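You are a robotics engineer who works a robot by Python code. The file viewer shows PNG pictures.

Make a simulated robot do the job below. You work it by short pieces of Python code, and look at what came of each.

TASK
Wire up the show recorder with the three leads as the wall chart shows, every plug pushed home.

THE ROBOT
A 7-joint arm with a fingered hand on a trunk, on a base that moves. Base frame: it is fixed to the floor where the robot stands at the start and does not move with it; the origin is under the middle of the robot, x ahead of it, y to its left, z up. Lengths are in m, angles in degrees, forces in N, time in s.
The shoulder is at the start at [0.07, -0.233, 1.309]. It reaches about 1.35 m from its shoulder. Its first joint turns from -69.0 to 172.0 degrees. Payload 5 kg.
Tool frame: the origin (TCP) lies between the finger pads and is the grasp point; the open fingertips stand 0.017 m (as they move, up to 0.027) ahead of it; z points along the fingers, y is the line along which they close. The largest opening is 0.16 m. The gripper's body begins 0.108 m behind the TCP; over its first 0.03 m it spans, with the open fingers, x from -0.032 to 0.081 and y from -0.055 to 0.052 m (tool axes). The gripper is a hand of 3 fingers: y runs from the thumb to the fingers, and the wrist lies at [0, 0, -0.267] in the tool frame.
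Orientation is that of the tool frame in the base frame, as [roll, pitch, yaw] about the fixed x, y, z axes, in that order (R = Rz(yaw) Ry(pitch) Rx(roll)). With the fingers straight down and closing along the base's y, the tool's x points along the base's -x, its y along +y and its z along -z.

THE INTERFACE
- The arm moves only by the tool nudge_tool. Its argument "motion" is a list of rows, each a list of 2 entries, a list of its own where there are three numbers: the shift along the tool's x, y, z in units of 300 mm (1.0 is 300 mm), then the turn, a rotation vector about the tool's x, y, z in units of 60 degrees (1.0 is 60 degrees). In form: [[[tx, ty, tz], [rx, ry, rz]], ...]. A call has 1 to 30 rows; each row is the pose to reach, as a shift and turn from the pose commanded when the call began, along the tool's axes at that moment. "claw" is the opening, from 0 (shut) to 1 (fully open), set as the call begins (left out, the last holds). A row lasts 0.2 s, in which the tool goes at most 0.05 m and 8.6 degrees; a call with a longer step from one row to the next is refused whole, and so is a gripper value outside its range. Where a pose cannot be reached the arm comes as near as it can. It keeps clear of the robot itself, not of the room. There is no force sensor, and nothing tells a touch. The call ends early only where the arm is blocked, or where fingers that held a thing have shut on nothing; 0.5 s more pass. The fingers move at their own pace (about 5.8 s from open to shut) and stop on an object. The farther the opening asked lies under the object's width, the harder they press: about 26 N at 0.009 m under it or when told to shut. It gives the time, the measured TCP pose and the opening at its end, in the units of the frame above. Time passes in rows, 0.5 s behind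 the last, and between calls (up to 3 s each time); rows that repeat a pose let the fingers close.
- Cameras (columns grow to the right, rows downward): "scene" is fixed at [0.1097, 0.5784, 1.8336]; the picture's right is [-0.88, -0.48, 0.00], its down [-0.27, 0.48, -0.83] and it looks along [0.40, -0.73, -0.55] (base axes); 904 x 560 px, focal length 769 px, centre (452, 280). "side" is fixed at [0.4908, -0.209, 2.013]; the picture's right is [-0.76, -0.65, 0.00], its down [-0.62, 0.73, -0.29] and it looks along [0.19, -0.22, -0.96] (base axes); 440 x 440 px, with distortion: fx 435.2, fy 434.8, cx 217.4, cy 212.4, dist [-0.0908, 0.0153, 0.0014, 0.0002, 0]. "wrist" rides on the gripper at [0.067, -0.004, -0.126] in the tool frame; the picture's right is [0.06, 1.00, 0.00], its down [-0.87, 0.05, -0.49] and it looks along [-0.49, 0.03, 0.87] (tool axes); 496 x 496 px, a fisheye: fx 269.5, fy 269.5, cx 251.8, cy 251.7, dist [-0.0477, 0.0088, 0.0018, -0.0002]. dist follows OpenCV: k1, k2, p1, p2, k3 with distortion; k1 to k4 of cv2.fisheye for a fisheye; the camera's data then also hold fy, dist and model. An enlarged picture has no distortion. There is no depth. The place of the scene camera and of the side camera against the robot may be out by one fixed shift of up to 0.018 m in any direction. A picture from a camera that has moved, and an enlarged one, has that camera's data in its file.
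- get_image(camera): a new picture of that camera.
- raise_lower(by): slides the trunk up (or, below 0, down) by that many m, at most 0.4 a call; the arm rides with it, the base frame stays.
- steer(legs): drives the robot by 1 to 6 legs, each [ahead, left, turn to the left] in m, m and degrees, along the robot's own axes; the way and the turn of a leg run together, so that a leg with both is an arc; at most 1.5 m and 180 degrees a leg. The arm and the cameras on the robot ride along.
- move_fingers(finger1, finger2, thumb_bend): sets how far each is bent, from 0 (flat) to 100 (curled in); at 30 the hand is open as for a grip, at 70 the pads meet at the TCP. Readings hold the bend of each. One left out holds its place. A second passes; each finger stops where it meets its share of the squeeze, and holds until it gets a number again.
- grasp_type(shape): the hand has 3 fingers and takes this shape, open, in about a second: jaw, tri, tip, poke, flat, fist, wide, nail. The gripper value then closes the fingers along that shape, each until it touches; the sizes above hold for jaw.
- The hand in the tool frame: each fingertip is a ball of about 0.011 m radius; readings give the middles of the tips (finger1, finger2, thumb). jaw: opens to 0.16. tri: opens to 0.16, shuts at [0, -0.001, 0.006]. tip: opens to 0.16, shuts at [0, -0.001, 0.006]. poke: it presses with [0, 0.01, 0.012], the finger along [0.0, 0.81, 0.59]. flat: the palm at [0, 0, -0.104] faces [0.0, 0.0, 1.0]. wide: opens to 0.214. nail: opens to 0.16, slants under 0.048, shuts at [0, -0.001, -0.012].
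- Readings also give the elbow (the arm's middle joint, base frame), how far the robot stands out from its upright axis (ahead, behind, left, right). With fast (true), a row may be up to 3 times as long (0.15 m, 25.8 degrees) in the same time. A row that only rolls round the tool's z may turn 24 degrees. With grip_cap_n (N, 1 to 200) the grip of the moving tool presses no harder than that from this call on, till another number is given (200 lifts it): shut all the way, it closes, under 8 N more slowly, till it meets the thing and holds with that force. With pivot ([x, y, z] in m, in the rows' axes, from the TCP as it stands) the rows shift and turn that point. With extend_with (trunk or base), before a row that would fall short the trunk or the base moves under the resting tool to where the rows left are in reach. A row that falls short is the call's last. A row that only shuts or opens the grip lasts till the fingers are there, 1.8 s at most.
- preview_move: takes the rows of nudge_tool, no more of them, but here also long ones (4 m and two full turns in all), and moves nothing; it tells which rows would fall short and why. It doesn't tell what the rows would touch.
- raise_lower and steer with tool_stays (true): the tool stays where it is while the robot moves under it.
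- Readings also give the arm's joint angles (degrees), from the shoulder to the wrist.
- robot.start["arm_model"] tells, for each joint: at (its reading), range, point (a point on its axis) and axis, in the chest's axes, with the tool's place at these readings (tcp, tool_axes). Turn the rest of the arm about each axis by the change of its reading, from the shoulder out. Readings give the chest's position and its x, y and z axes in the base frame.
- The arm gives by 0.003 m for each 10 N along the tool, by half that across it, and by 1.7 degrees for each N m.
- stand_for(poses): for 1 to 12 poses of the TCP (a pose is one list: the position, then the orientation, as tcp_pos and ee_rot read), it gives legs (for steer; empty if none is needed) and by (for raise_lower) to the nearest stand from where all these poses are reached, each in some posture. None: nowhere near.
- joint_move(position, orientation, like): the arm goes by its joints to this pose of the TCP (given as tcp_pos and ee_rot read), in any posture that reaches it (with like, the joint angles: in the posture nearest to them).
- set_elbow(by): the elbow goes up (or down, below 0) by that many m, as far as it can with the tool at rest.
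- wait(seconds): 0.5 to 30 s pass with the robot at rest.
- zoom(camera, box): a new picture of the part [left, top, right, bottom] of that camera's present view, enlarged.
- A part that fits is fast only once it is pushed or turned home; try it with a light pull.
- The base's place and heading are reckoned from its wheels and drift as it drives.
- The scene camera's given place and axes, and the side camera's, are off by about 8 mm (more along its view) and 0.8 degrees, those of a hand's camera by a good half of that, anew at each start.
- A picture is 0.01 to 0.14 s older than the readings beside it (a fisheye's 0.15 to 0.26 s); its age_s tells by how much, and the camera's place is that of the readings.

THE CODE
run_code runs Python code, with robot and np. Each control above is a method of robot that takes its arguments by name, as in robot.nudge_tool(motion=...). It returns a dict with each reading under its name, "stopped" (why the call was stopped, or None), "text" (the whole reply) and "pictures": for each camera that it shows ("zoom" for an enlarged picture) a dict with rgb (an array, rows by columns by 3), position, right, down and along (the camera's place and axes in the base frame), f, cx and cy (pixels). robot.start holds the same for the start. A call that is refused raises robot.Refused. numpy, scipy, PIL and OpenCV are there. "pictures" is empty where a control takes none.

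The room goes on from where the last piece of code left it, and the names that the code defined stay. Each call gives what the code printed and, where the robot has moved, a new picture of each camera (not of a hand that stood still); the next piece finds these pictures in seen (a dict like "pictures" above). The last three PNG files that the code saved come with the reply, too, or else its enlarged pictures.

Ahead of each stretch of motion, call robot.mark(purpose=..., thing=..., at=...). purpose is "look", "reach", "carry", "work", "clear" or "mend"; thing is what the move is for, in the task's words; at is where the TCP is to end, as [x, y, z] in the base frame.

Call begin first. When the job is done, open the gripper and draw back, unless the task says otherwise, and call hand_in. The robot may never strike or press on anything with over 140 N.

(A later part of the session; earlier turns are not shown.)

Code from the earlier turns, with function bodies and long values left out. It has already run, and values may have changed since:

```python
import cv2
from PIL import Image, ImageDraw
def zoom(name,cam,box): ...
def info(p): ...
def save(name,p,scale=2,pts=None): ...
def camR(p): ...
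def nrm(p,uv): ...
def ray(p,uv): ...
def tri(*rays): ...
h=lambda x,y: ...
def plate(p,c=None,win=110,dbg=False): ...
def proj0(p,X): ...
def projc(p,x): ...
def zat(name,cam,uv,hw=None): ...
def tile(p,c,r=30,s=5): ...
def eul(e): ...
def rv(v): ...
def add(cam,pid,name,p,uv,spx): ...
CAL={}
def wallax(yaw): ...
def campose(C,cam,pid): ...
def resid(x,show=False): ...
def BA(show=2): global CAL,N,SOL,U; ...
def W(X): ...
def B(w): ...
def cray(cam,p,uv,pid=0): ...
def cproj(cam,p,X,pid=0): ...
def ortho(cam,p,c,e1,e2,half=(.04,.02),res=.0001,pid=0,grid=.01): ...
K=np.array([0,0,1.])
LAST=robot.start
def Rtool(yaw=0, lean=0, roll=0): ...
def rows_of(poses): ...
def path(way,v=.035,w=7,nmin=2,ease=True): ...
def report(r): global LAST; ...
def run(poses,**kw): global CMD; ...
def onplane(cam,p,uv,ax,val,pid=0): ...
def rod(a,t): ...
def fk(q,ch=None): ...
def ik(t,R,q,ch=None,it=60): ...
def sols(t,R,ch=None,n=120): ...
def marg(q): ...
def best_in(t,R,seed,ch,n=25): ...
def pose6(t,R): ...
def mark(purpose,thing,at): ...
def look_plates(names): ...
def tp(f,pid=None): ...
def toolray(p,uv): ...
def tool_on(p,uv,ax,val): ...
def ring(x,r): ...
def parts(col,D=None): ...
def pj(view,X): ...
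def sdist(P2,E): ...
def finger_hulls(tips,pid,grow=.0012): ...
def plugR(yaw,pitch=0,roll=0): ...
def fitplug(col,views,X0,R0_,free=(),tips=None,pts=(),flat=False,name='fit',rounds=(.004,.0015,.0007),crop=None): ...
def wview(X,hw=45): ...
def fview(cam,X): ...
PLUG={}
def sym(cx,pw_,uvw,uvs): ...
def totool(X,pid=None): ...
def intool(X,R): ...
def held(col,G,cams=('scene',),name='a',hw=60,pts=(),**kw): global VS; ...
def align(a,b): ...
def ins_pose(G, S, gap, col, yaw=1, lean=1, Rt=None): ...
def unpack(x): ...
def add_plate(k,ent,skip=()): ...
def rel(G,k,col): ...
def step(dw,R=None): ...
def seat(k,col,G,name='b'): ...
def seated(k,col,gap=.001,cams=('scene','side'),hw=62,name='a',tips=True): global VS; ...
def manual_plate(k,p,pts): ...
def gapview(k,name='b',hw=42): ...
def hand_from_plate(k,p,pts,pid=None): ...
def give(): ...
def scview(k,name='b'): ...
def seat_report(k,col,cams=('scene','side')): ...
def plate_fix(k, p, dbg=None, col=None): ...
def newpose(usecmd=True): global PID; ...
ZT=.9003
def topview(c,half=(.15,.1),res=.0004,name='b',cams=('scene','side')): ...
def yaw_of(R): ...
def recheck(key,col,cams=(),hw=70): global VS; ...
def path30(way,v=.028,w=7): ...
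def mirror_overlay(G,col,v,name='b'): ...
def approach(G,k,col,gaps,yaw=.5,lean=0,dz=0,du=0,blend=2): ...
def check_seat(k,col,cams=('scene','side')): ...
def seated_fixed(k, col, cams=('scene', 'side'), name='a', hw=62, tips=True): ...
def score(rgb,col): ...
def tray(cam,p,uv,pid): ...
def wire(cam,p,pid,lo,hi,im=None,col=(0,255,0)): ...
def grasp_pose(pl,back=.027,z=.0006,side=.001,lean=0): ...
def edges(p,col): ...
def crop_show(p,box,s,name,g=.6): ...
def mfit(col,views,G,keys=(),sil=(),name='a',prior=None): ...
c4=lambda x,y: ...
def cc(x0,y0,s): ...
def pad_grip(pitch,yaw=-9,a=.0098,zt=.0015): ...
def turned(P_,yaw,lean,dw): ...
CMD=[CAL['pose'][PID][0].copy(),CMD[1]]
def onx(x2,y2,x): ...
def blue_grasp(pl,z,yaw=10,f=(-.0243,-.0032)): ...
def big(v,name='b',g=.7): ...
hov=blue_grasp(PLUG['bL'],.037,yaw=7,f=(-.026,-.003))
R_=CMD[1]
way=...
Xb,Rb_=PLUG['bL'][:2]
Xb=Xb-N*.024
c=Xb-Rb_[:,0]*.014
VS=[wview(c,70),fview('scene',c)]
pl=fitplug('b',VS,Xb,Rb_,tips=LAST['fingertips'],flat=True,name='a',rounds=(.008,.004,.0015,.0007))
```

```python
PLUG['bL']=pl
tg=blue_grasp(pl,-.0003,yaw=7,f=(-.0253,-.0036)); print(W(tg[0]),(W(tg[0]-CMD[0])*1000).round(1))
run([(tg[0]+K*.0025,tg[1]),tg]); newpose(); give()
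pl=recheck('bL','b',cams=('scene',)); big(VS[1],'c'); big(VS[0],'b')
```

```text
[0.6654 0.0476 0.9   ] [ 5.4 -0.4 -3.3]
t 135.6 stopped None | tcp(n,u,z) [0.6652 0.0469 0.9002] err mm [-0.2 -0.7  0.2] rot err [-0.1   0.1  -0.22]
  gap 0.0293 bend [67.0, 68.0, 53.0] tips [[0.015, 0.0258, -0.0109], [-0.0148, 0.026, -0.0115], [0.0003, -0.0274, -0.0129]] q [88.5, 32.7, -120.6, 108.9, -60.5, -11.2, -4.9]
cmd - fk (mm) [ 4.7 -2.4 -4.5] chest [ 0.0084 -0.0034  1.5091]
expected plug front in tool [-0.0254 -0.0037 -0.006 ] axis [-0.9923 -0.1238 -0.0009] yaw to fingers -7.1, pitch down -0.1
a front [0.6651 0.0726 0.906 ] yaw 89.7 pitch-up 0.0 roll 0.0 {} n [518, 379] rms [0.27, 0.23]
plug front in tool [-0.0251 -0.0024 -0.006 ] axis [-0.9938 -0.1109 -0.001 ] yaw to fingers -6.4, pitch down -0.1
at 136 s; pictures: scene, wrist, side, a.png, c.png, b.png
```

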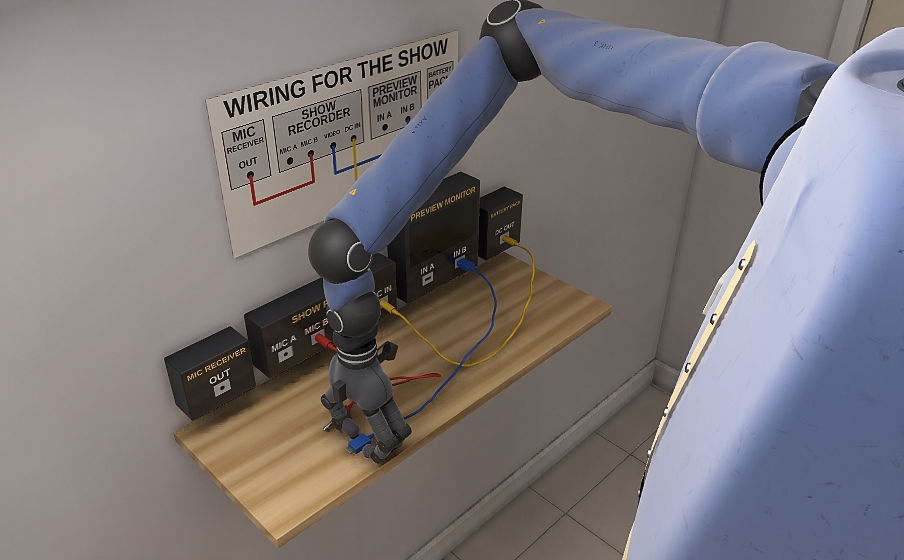

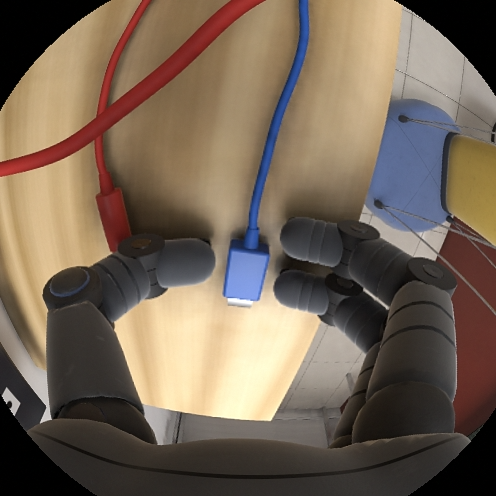

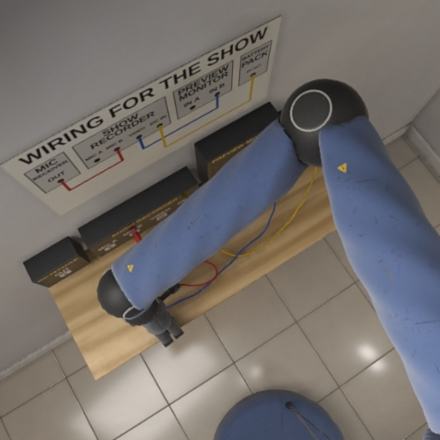

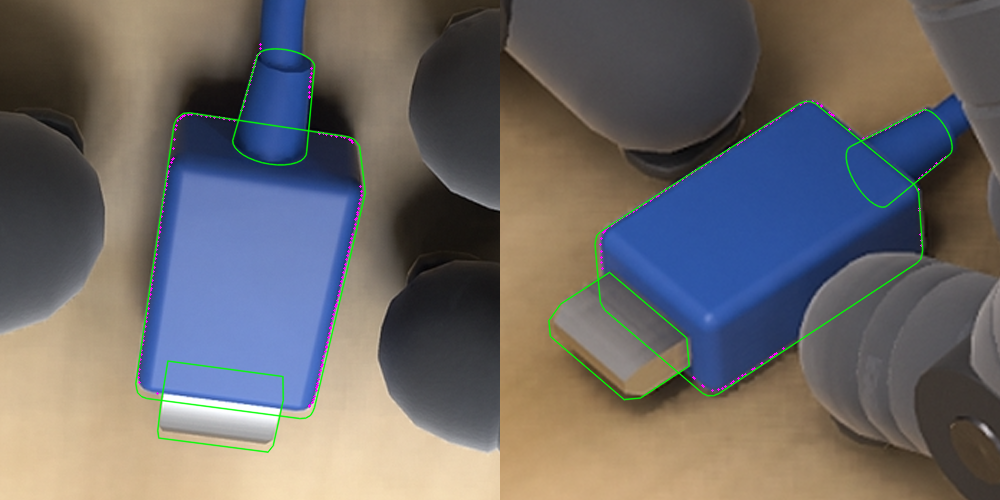

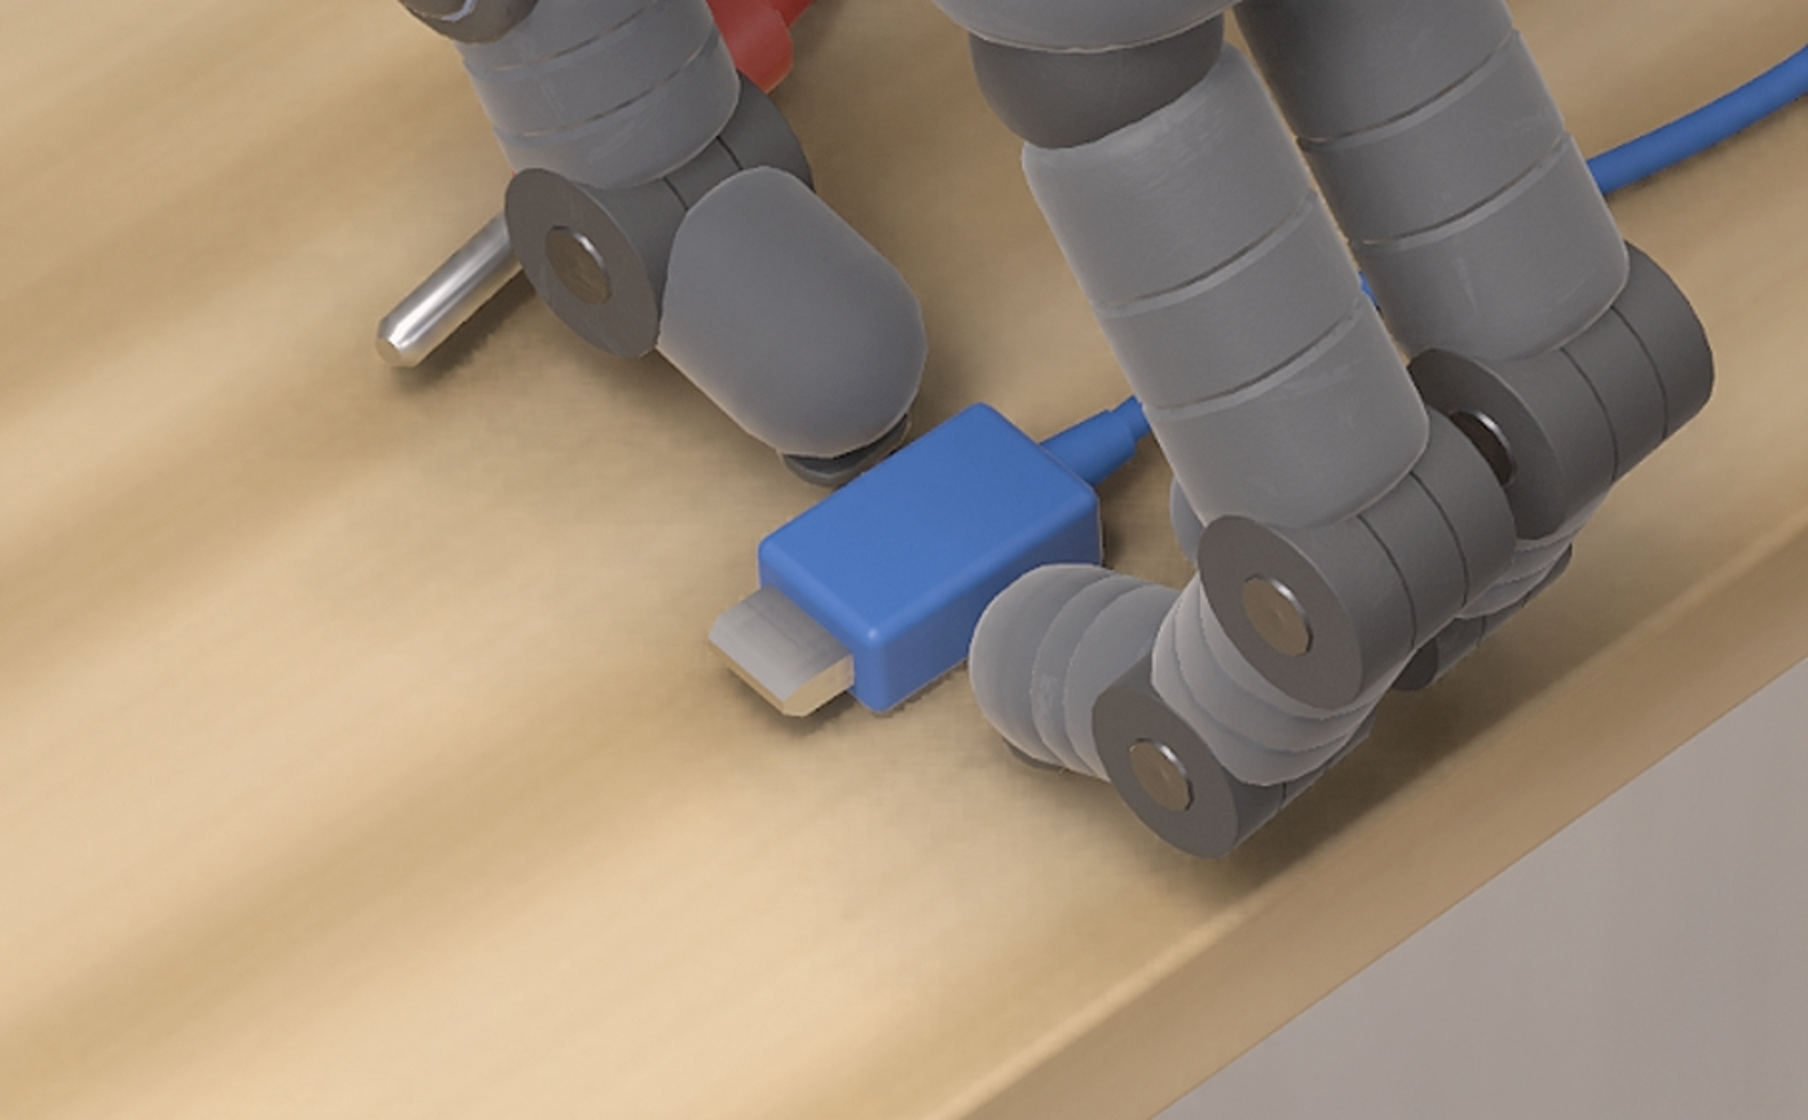

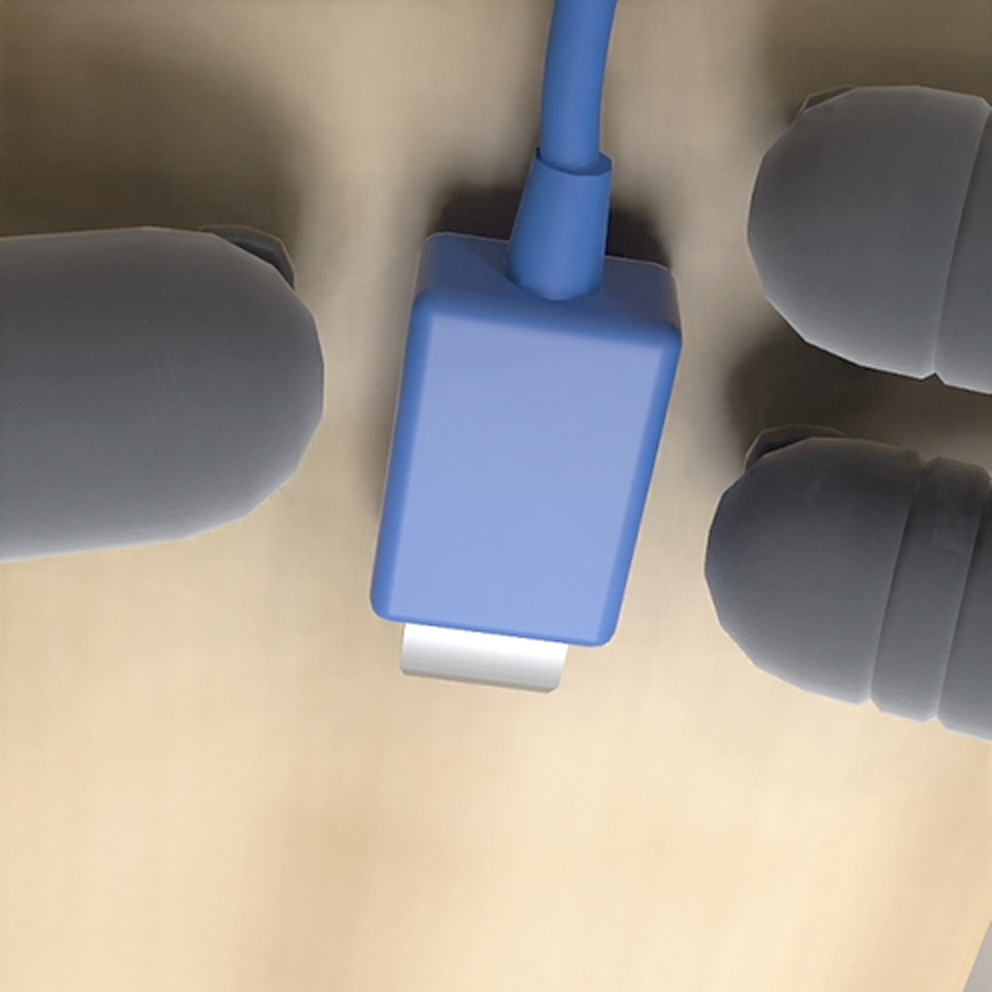

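```python
X,R,d=fitplug('b',VS,pl[0],pl[1],free=('L','w','hh'),tips=LAST['fingertips'],flat=True,name='a',rounds=(.0015,.001,.0007)); intool(X,R)
# the seated twin, for size
S=CAL['pts']['INB']; c=S-N*.016
X2,R2,d2=fitplug('b',[fview('scene',c)],S-K*.0004,plugR(0),free=('L','w','hh'),flat=True,name='b',rounds=(.0015,.001,.0007))
def ray_x(v,x2,y2,x):
    o,dd=tray(v[0],v[1],h(x2,y2),PID); return o+dd*(x-o[0])/dd[0]
for x in(-.012,-.013,-.014): print('scene DIP',ray_x(VS[1],577,263,x))
pw=robot.get_image(camera='wrist')['pictures']['wrist']
v=wview(tp([.012,-.052,-.019]),45); big(v,'c'); VD=v
```

```text
a front [0.6652 0.0717 0.906 ] yaw 89.6 pitch-up -0.0 roll 0.0 {'L': np.float64(31.1), 'w': np.float64(10.16), 'hh': np.float64(6.15)} n [544, 382] rms [0.12, 0.11]
plug front in tool [-0.0242 -0.0024 -0.006 ] axis [-0.9937 -0.1122 -0.0009] yaw to fingers -6.4, pitch down -0.1
b front [ 0.8572 -0.3686  0.9799] yaw -0.6 pitch-up -0.0 roll -0.0 {'L': np.float64(31.85), 'w': np.float64(10.36), 'hh': np.float64(6.07)} n [363] rms [0.04]
scene DIP [-0.012  -0.0498 -0.0211]
scene DIP [-0.013  -0.0486 -0.0226]
scene DIP [-0.014  -0.0474 -0.0241]
at 136 s; pictures: a.png, b.png, c.png
```

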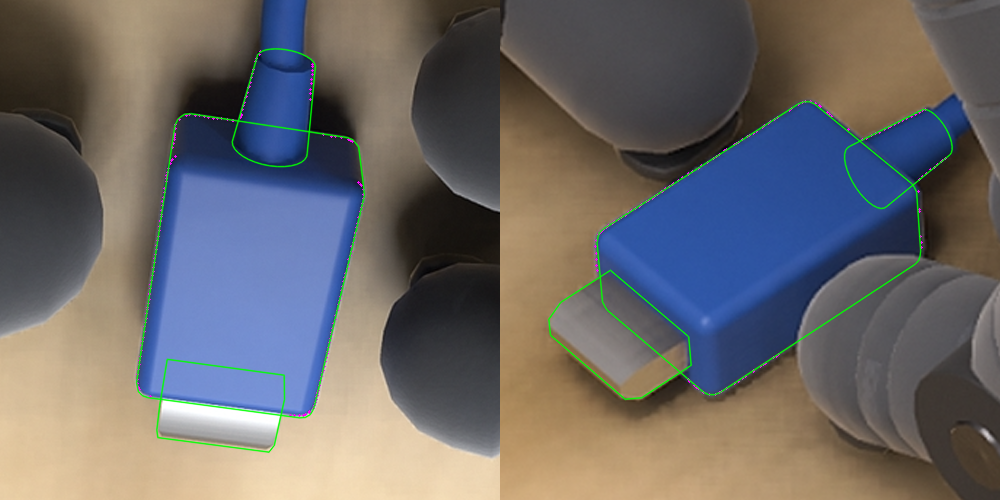

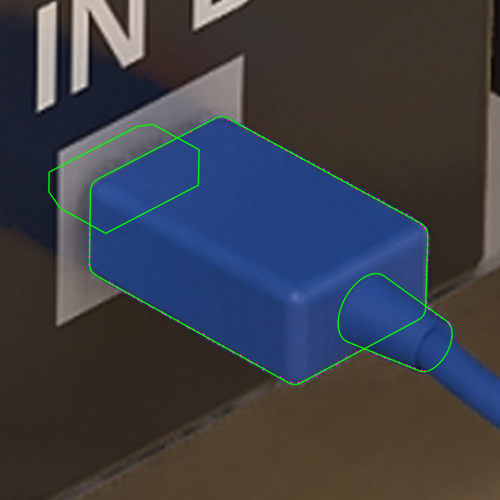

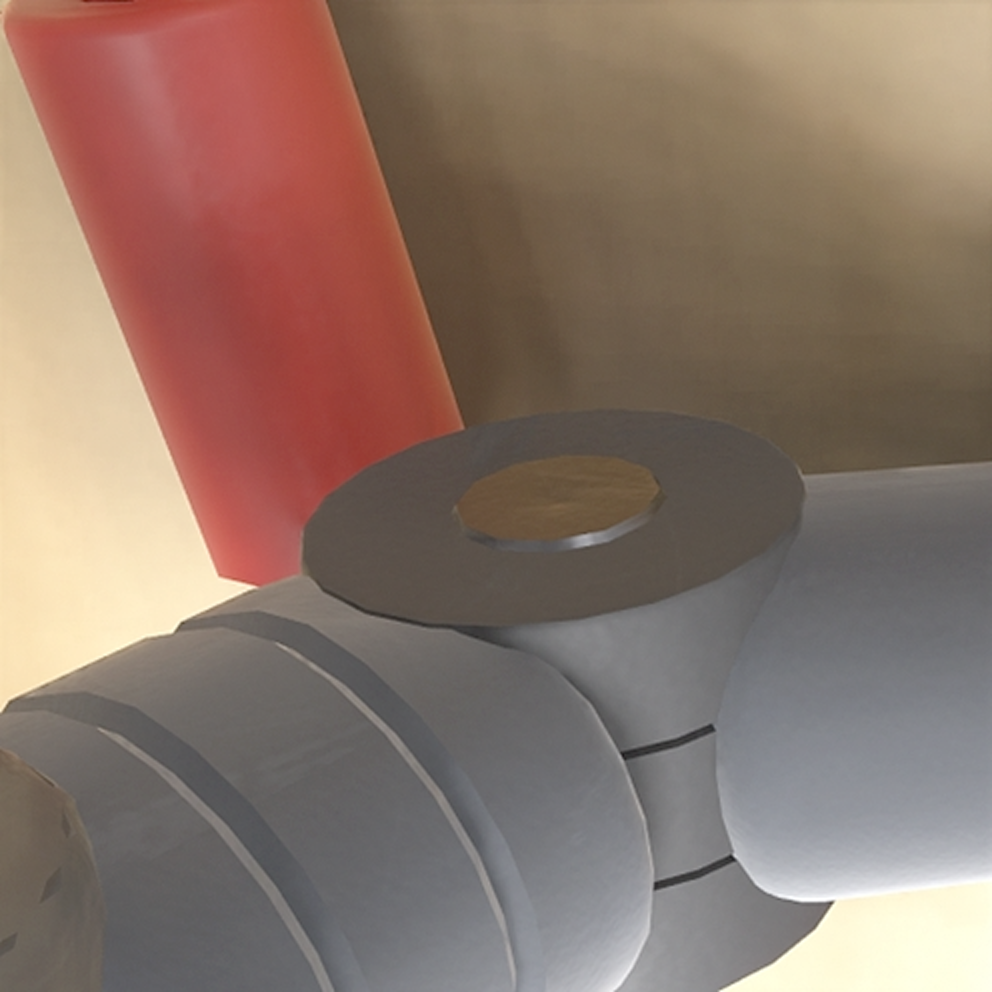

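```python
Gf0=intool(*fitplug('b',[VS[0]],pl[0],pl[1],tips=LAST['fingertips'],flat=True,name='a')[:2])
box=[335,410,395,470]
pA=robot.zoom(camera='scene',box=box)['pictures']['zoom']
run([step([0,0,-1.3])]); newpose(); give()
pB=robot.zoom(camera='scene',box=box)['pictures']['zoom']
pl2=recheck('bL','b')
def shift(pA,pB,r):
    a=cv2.cvtColor(pA['rgb'],cv2.COLOR_RGB2GRAY).astype(np.float32)[r[1]:r[3],r[0]:r[2]]; b=cv2.cvtColor(pB['rgb'],cv2.COLOR_RGB2GRAY).astype(np.float32)
    m=cv2.matchTemplate(b,a,cv2.TM_CCOEFF_NORMED); y,x=np.unravel_index(m.argmax(),m.shape); return x-r[0],y-r[1],m.max()
print(pA['rgb'].shape,'mm/px',1.3/pA['f']*1000)
Image.fromarray(np.vstack([pA['rgb'],pB['rgb']])).save('b.png')
print(shift(pA,pB,[520,250,700,450]))
```

```text
a front [0.6649 0.0742 0.903 ] yaw 89.7 pitch-up -0.0 roll 0.0 {} n [546] rms [0.1]
plug front in tool [-0.0267 -0.0024 -0.003 ] axis [-0.9939 -0.1103 -0.001 ] yaw to fingers -6.3, pitch down -0.1
t 136.3 stopped None | tcp(n,u,z) [0.664  0.0467 0.8989] err mm [-1.4 -0.9  0.2] rot err [-0.1   0.1  -0.22]
  gap 0.0292 bend [68.0, 68.0, 53.0] tips [[0.0144, 0.024, -0.0121], [-0.0148, 0.026, -0.0115], [0.0003, -0.0274, -0.0129]] q [88.4, 32.7, -120.7, 108.9, -60.5, -11.2, -4.9]
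cmd - fk (mm) [ 6.  -1.1 -4.1] chest [ 0.0082 -0.0035  1.5092]
expected plug front in tool [-0.0255 -0.004  -0.0073] axis [-0.9923 -0.1238 -0.0009] yaw to fingers -7.1, pitch down -0.1
a front [0.6657 0.0742 0.905 ] yaw 89.6 pitch-up -0.0 roll 0.0 {} n [575] rms [0.1]
plug front in tool [-0.0267 -0.0035 -0.0063] axis [-0.9937 -0.1123 -0.001 ] yaw to fingers -6.4, pitch down -0.1
(560, 904, 3) mm/px 0.18105597415077784
(np.int64(4), np.int64(4), np.float32(0.97629684))
at 136 s; pictures: scene, wrist, side, a.png, b.png
```

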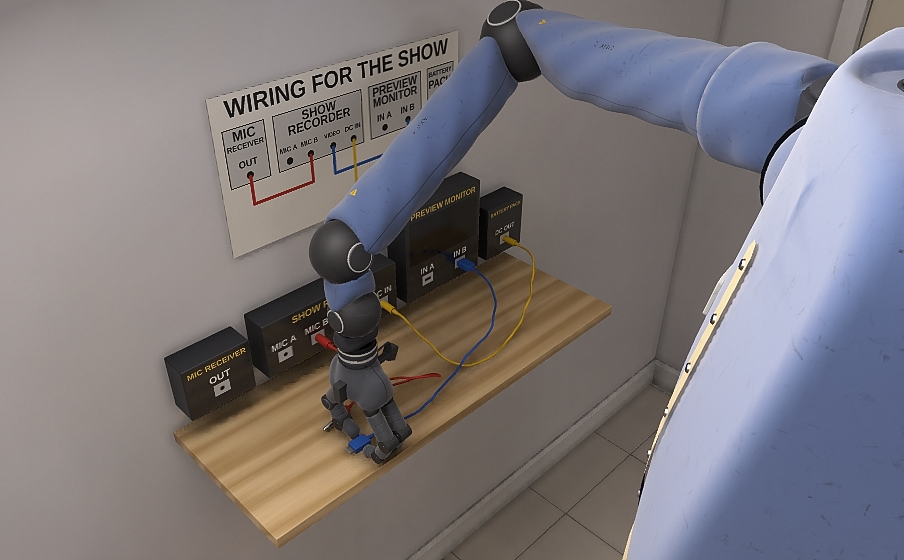

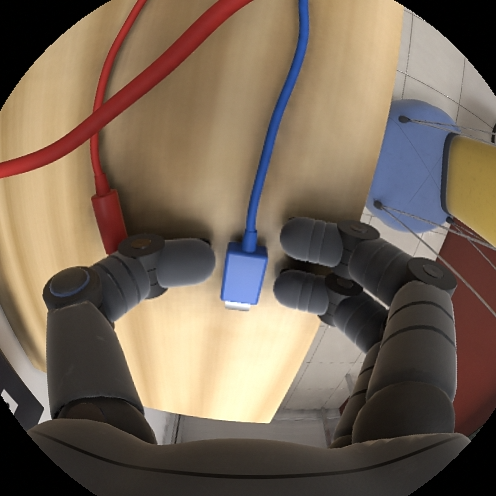

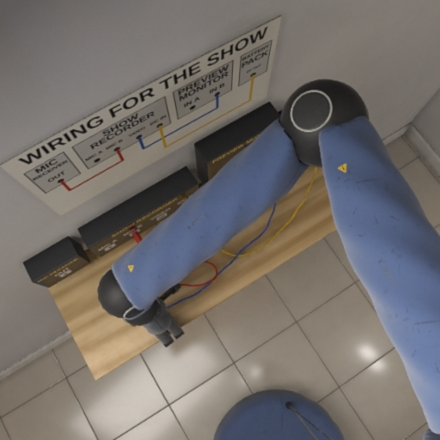

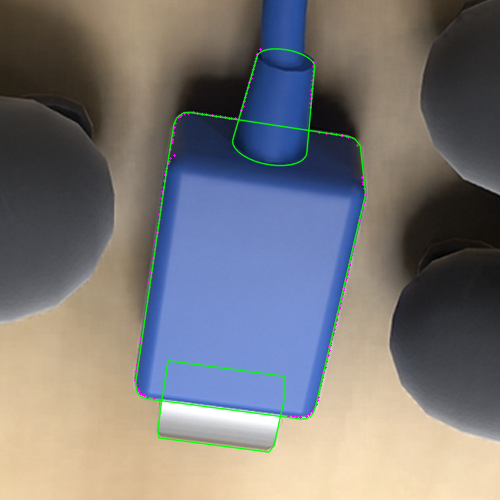

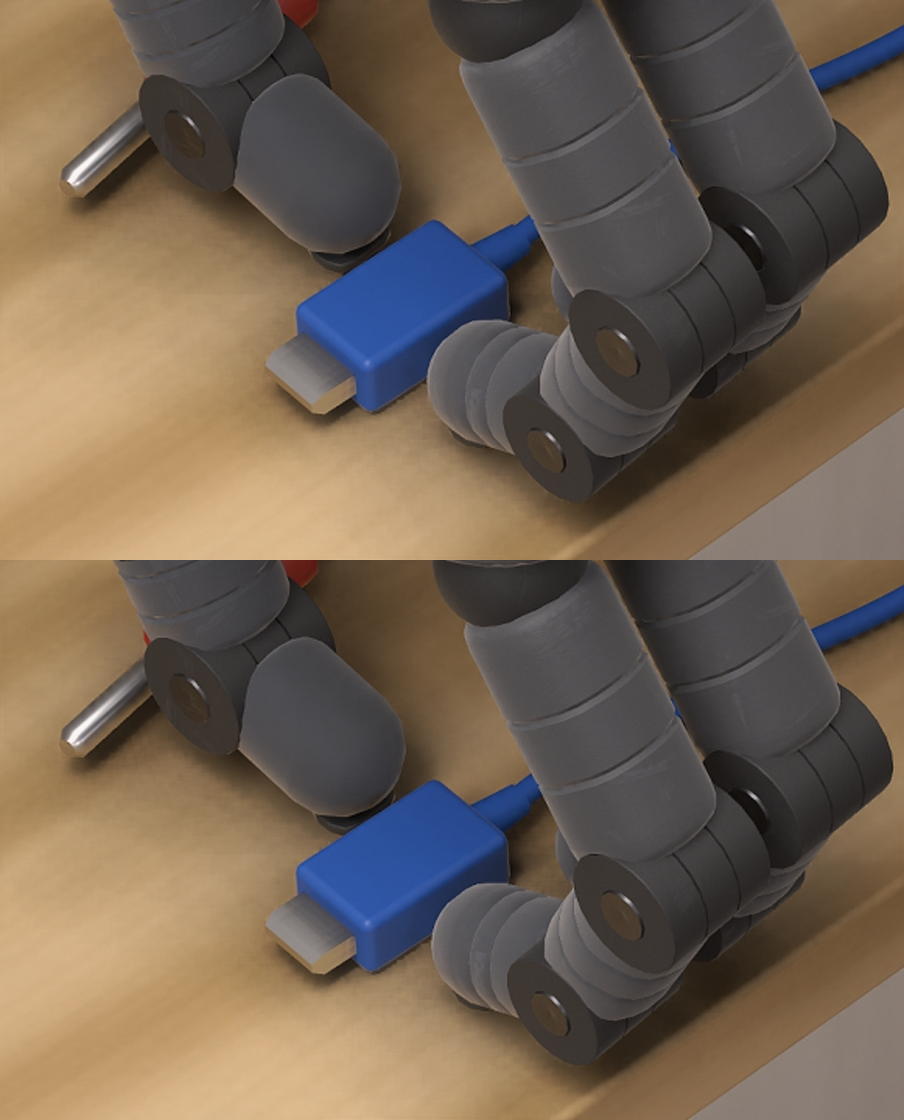

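```python
pl2=recheck('bL','b'); print(VS[0][1].get('age_s'))
pC=robot.zoom(camera='scene',box=box)['pictures']['zoom']; print(shift(pA,pC,[520,250,700,450]))
pl2=recheck('bL','b',cams=('scene',))
```

```text
expected plug front in tool [-0.0255 -0.004  -0.0073] axis [-0.9923 -0.1238 -0.0009] yaw to fingers -7.1, pitch down -0.1
a front [0.6657 0.0742 0.905 ] yaw 89.6 pitch-up -0.0 roll 0.0 {} n [580] rms [0.11]
plug front in tool [-0.0267 -0.0035 -0.0063] axis [-0.9937 -0.1122 -0.001 ] yaw to fingers -6.4, pitch down -0.1
0.207
(np.int64(4), np.int64(4), np.float32(0.9765011))
expected plug front in tool [-0.0255 -0.004  -0.0073] axis [-0.9923 -0.1238 -0.0009] yaw to fingers -7.1, pitch down -0.1
a front [0.6657 0.074  0.9053] yaw 89.6 pitch-up -0.0 roll 0.0 {} n [573, 249] rms [0.13, 0.28]
plug front in tool [-0.0264 -0.0035 -0.0066] axis [-0.9936 -0.1127 -0.001 ] yaw to fingers -6.5, pitch down -0.1
at 136 s; pictures: a.png
```

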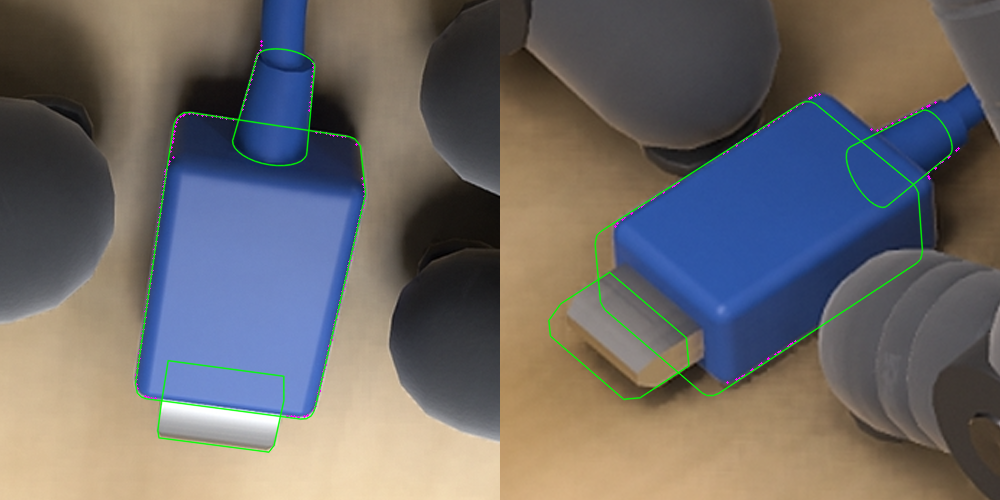

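```python
G=intool(*pl2[:2])
run([tuple(CMD)],claw=0,grip_cap_n=6); newpose(); give()
G=held('b',G,cams=(),hw=70); big(VS[0],'b'); big(fview('scene',tp([-.01,0,-.006])),'c')
```

```text
plug front in tool [-0.0264 -0.0035 -0.0066] axis [-0.9936 -0.1127 -0.001 ] yaw to fingers -6.5, pitch down -0.1
t 137.8 stopped None | tcp(n,u,z) [0.664  0.0465 0.8985] err mm [-1.3 -1.1 -0.2] rot err [-0.1   0.1  -0.12]
  gap 0.0135 bend [74.0, 71.0, 56.0] tips [[0.0148, 0.0125, -0.0133], [-0.0151, 0.0179, -0.0112], [0.0004, -0.0209, -0.0136]] q [88.4, 32.7, -120.7, 108.9, -60.4, -11.3, -4.9]
cmd - fk (mm) [ 5.5 -1.7 -4.1] chest [ 0.0083 -0.0035  1.5091]
a front [0.665  0.0747 0.9052] yaw 92.2 pitch-up -0.2 roll -2.6 {} n [244] rms [0.08]
plug front in tool [-0.0272 -0.0028 -0.0066] axis [-0.9978 -0.0659  0.0021] yaw to fingers -3.8, pitch down 0.1
at 138 s; pictures: scene, wrist, side, a.png, b.png, c.png
```

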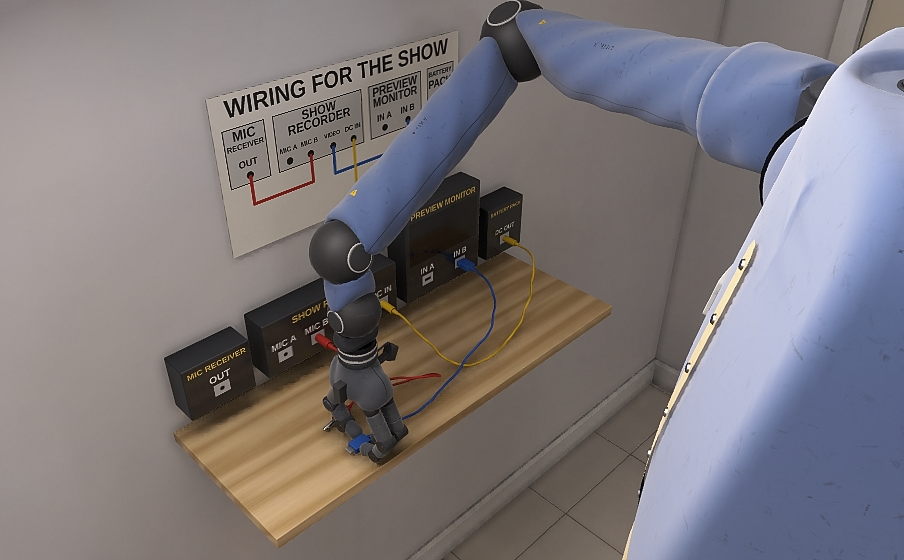

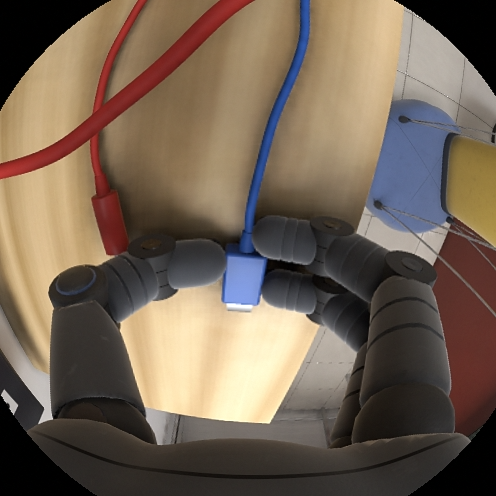

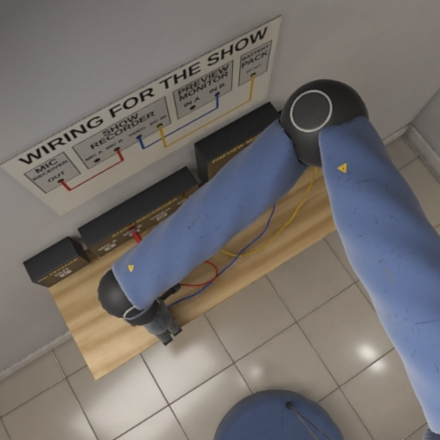

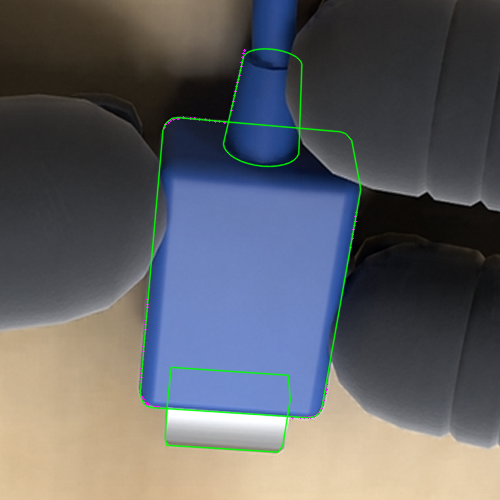

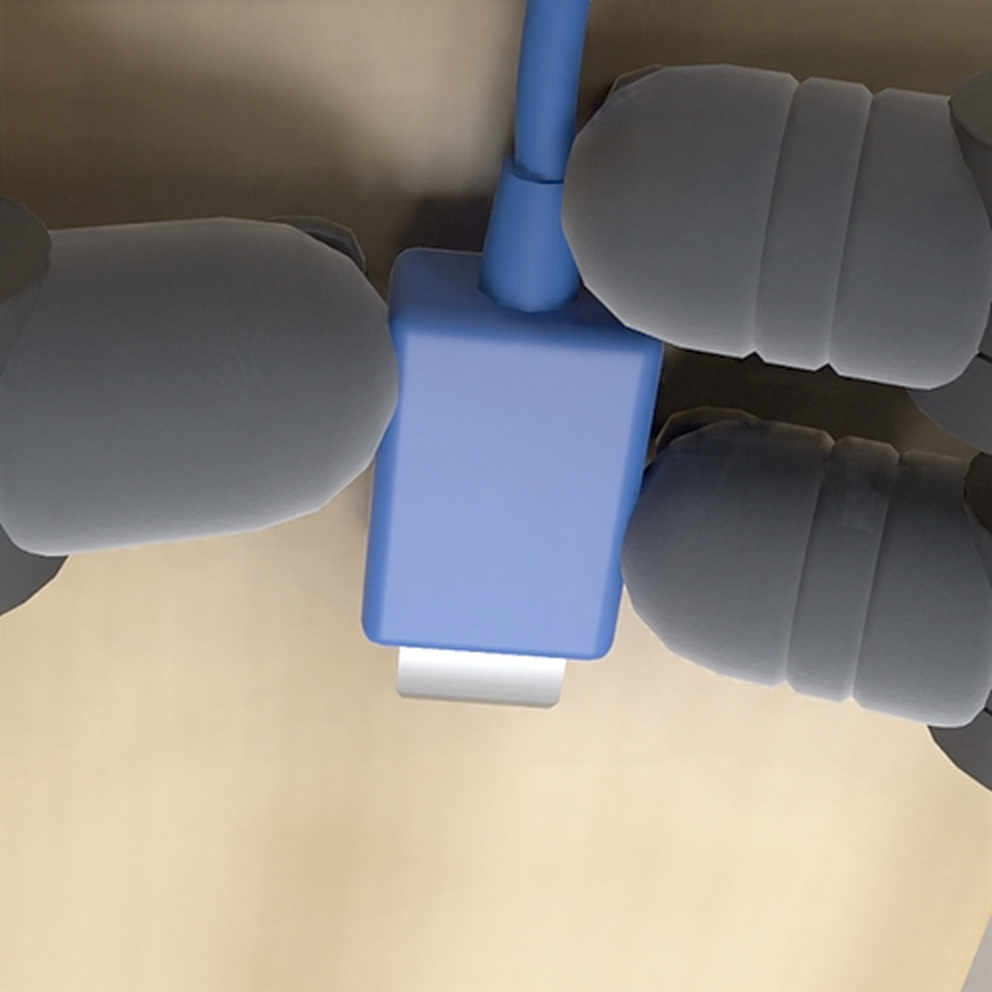

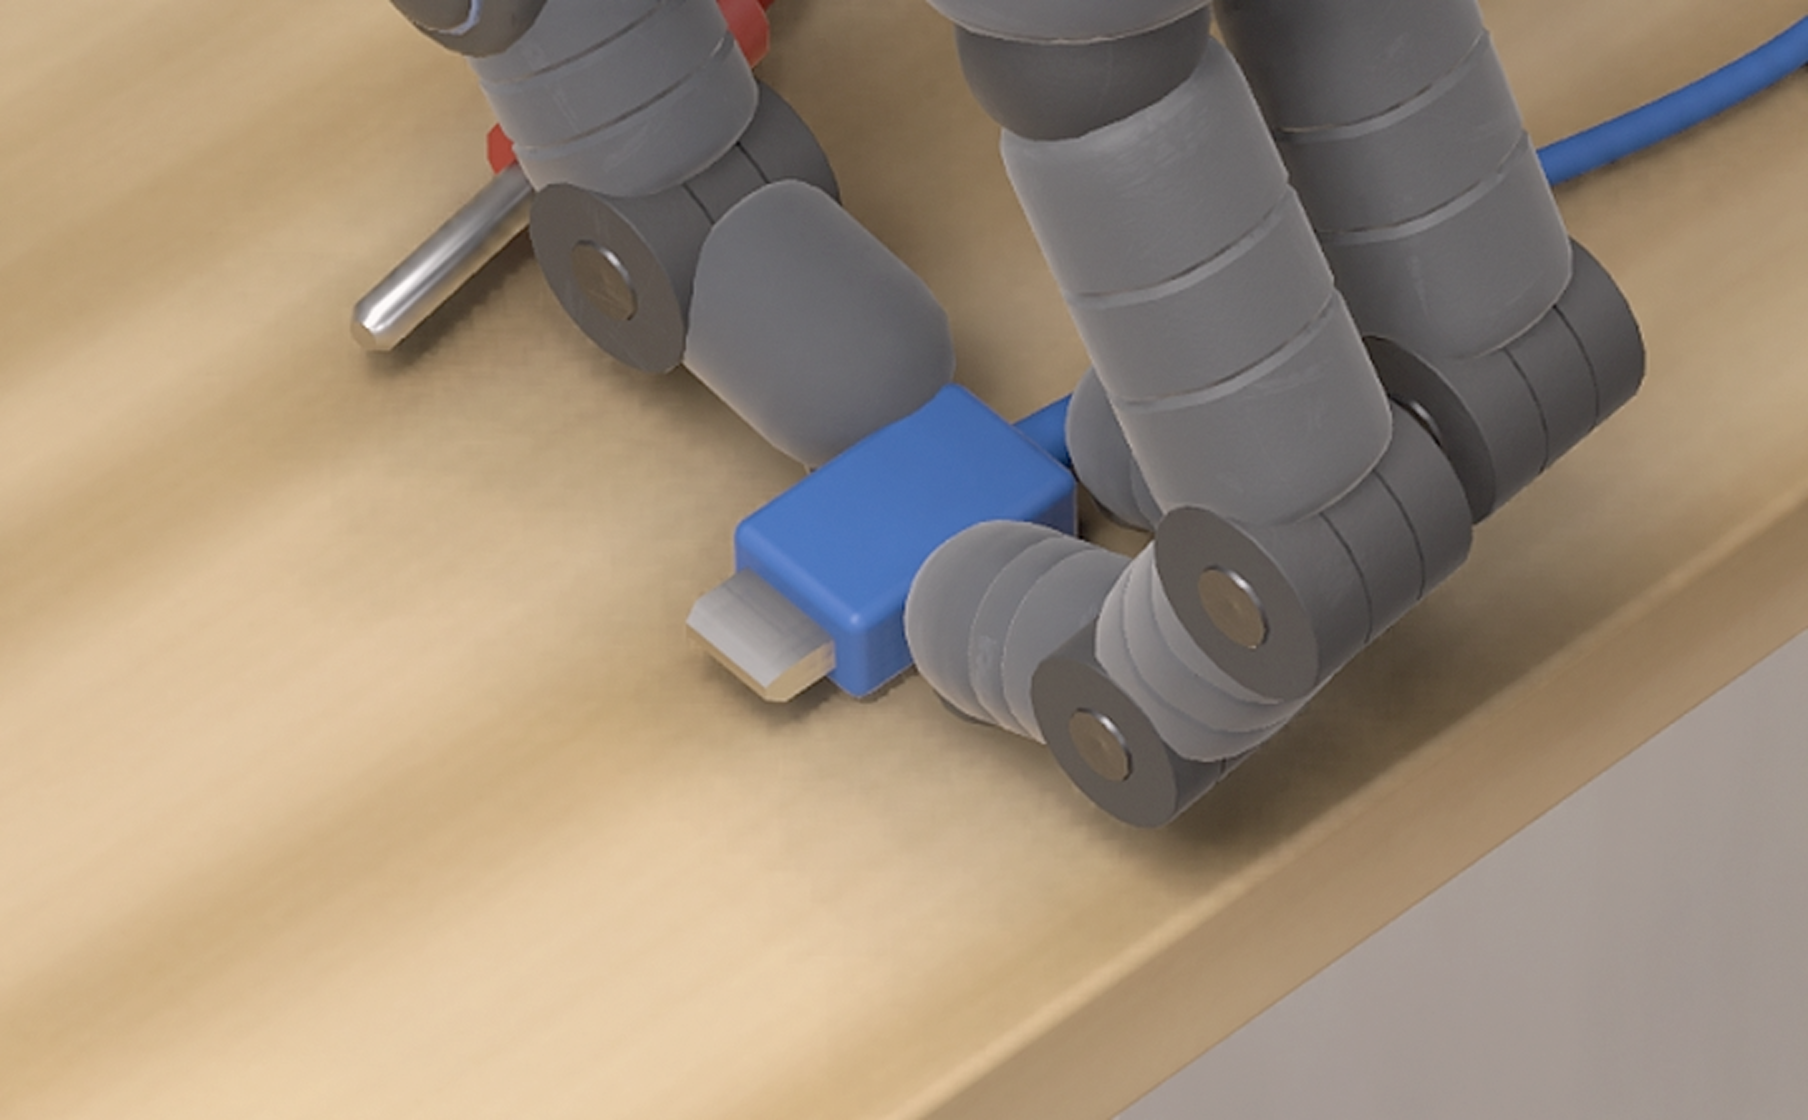

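```python
Gb0=G; VB1=VS[0]; S=CAL['pts']['VIDEO']
mark('carry','blue lead plug to VIDEO',ins_pose(G,S,0,'b',yaw=0,lean=0)[0])
run([step([0,0,4]),step([0,0,11]),step([0,-2,19])]); newpose()
G=held('b',G,cams=('scene',),hw=70)
big(VS[0],'b'); big(VS[1],'c')
```

```text
t 138.9 stopped None | tcp(n,u,z) [0.6639 0.0447 0.9174] err mm [-1.5 -0.9 -0.3] rot err [-0.1   0.1  -0.22]
  gap 0.0114 bend [74.0, 71.0, 57.0] tips [[0.0154, 0.0106, -0.013], [-0.0145, 0.0183, -0.0111], [-0.0001, -0.0197, -0.013]] q [89.6, 33.3, -120.0, 110.2, -61.7, -10.5, -4.1]
a front [0.6645 0.0721 0.9261] yaw 92.0 pitch-up 3.2 roll -1.2 {} n [247, 145] rms [0.22, 0.28]
plug front in tool [-0.0266 -0.0023 -0.0085] axis [-0.996  -0.0696 -0.0562] yaw to fingers -4.0, pitch down -3.2
at 139 s; pictures: scene, wrist, side, a.png, b.png, c.png
```

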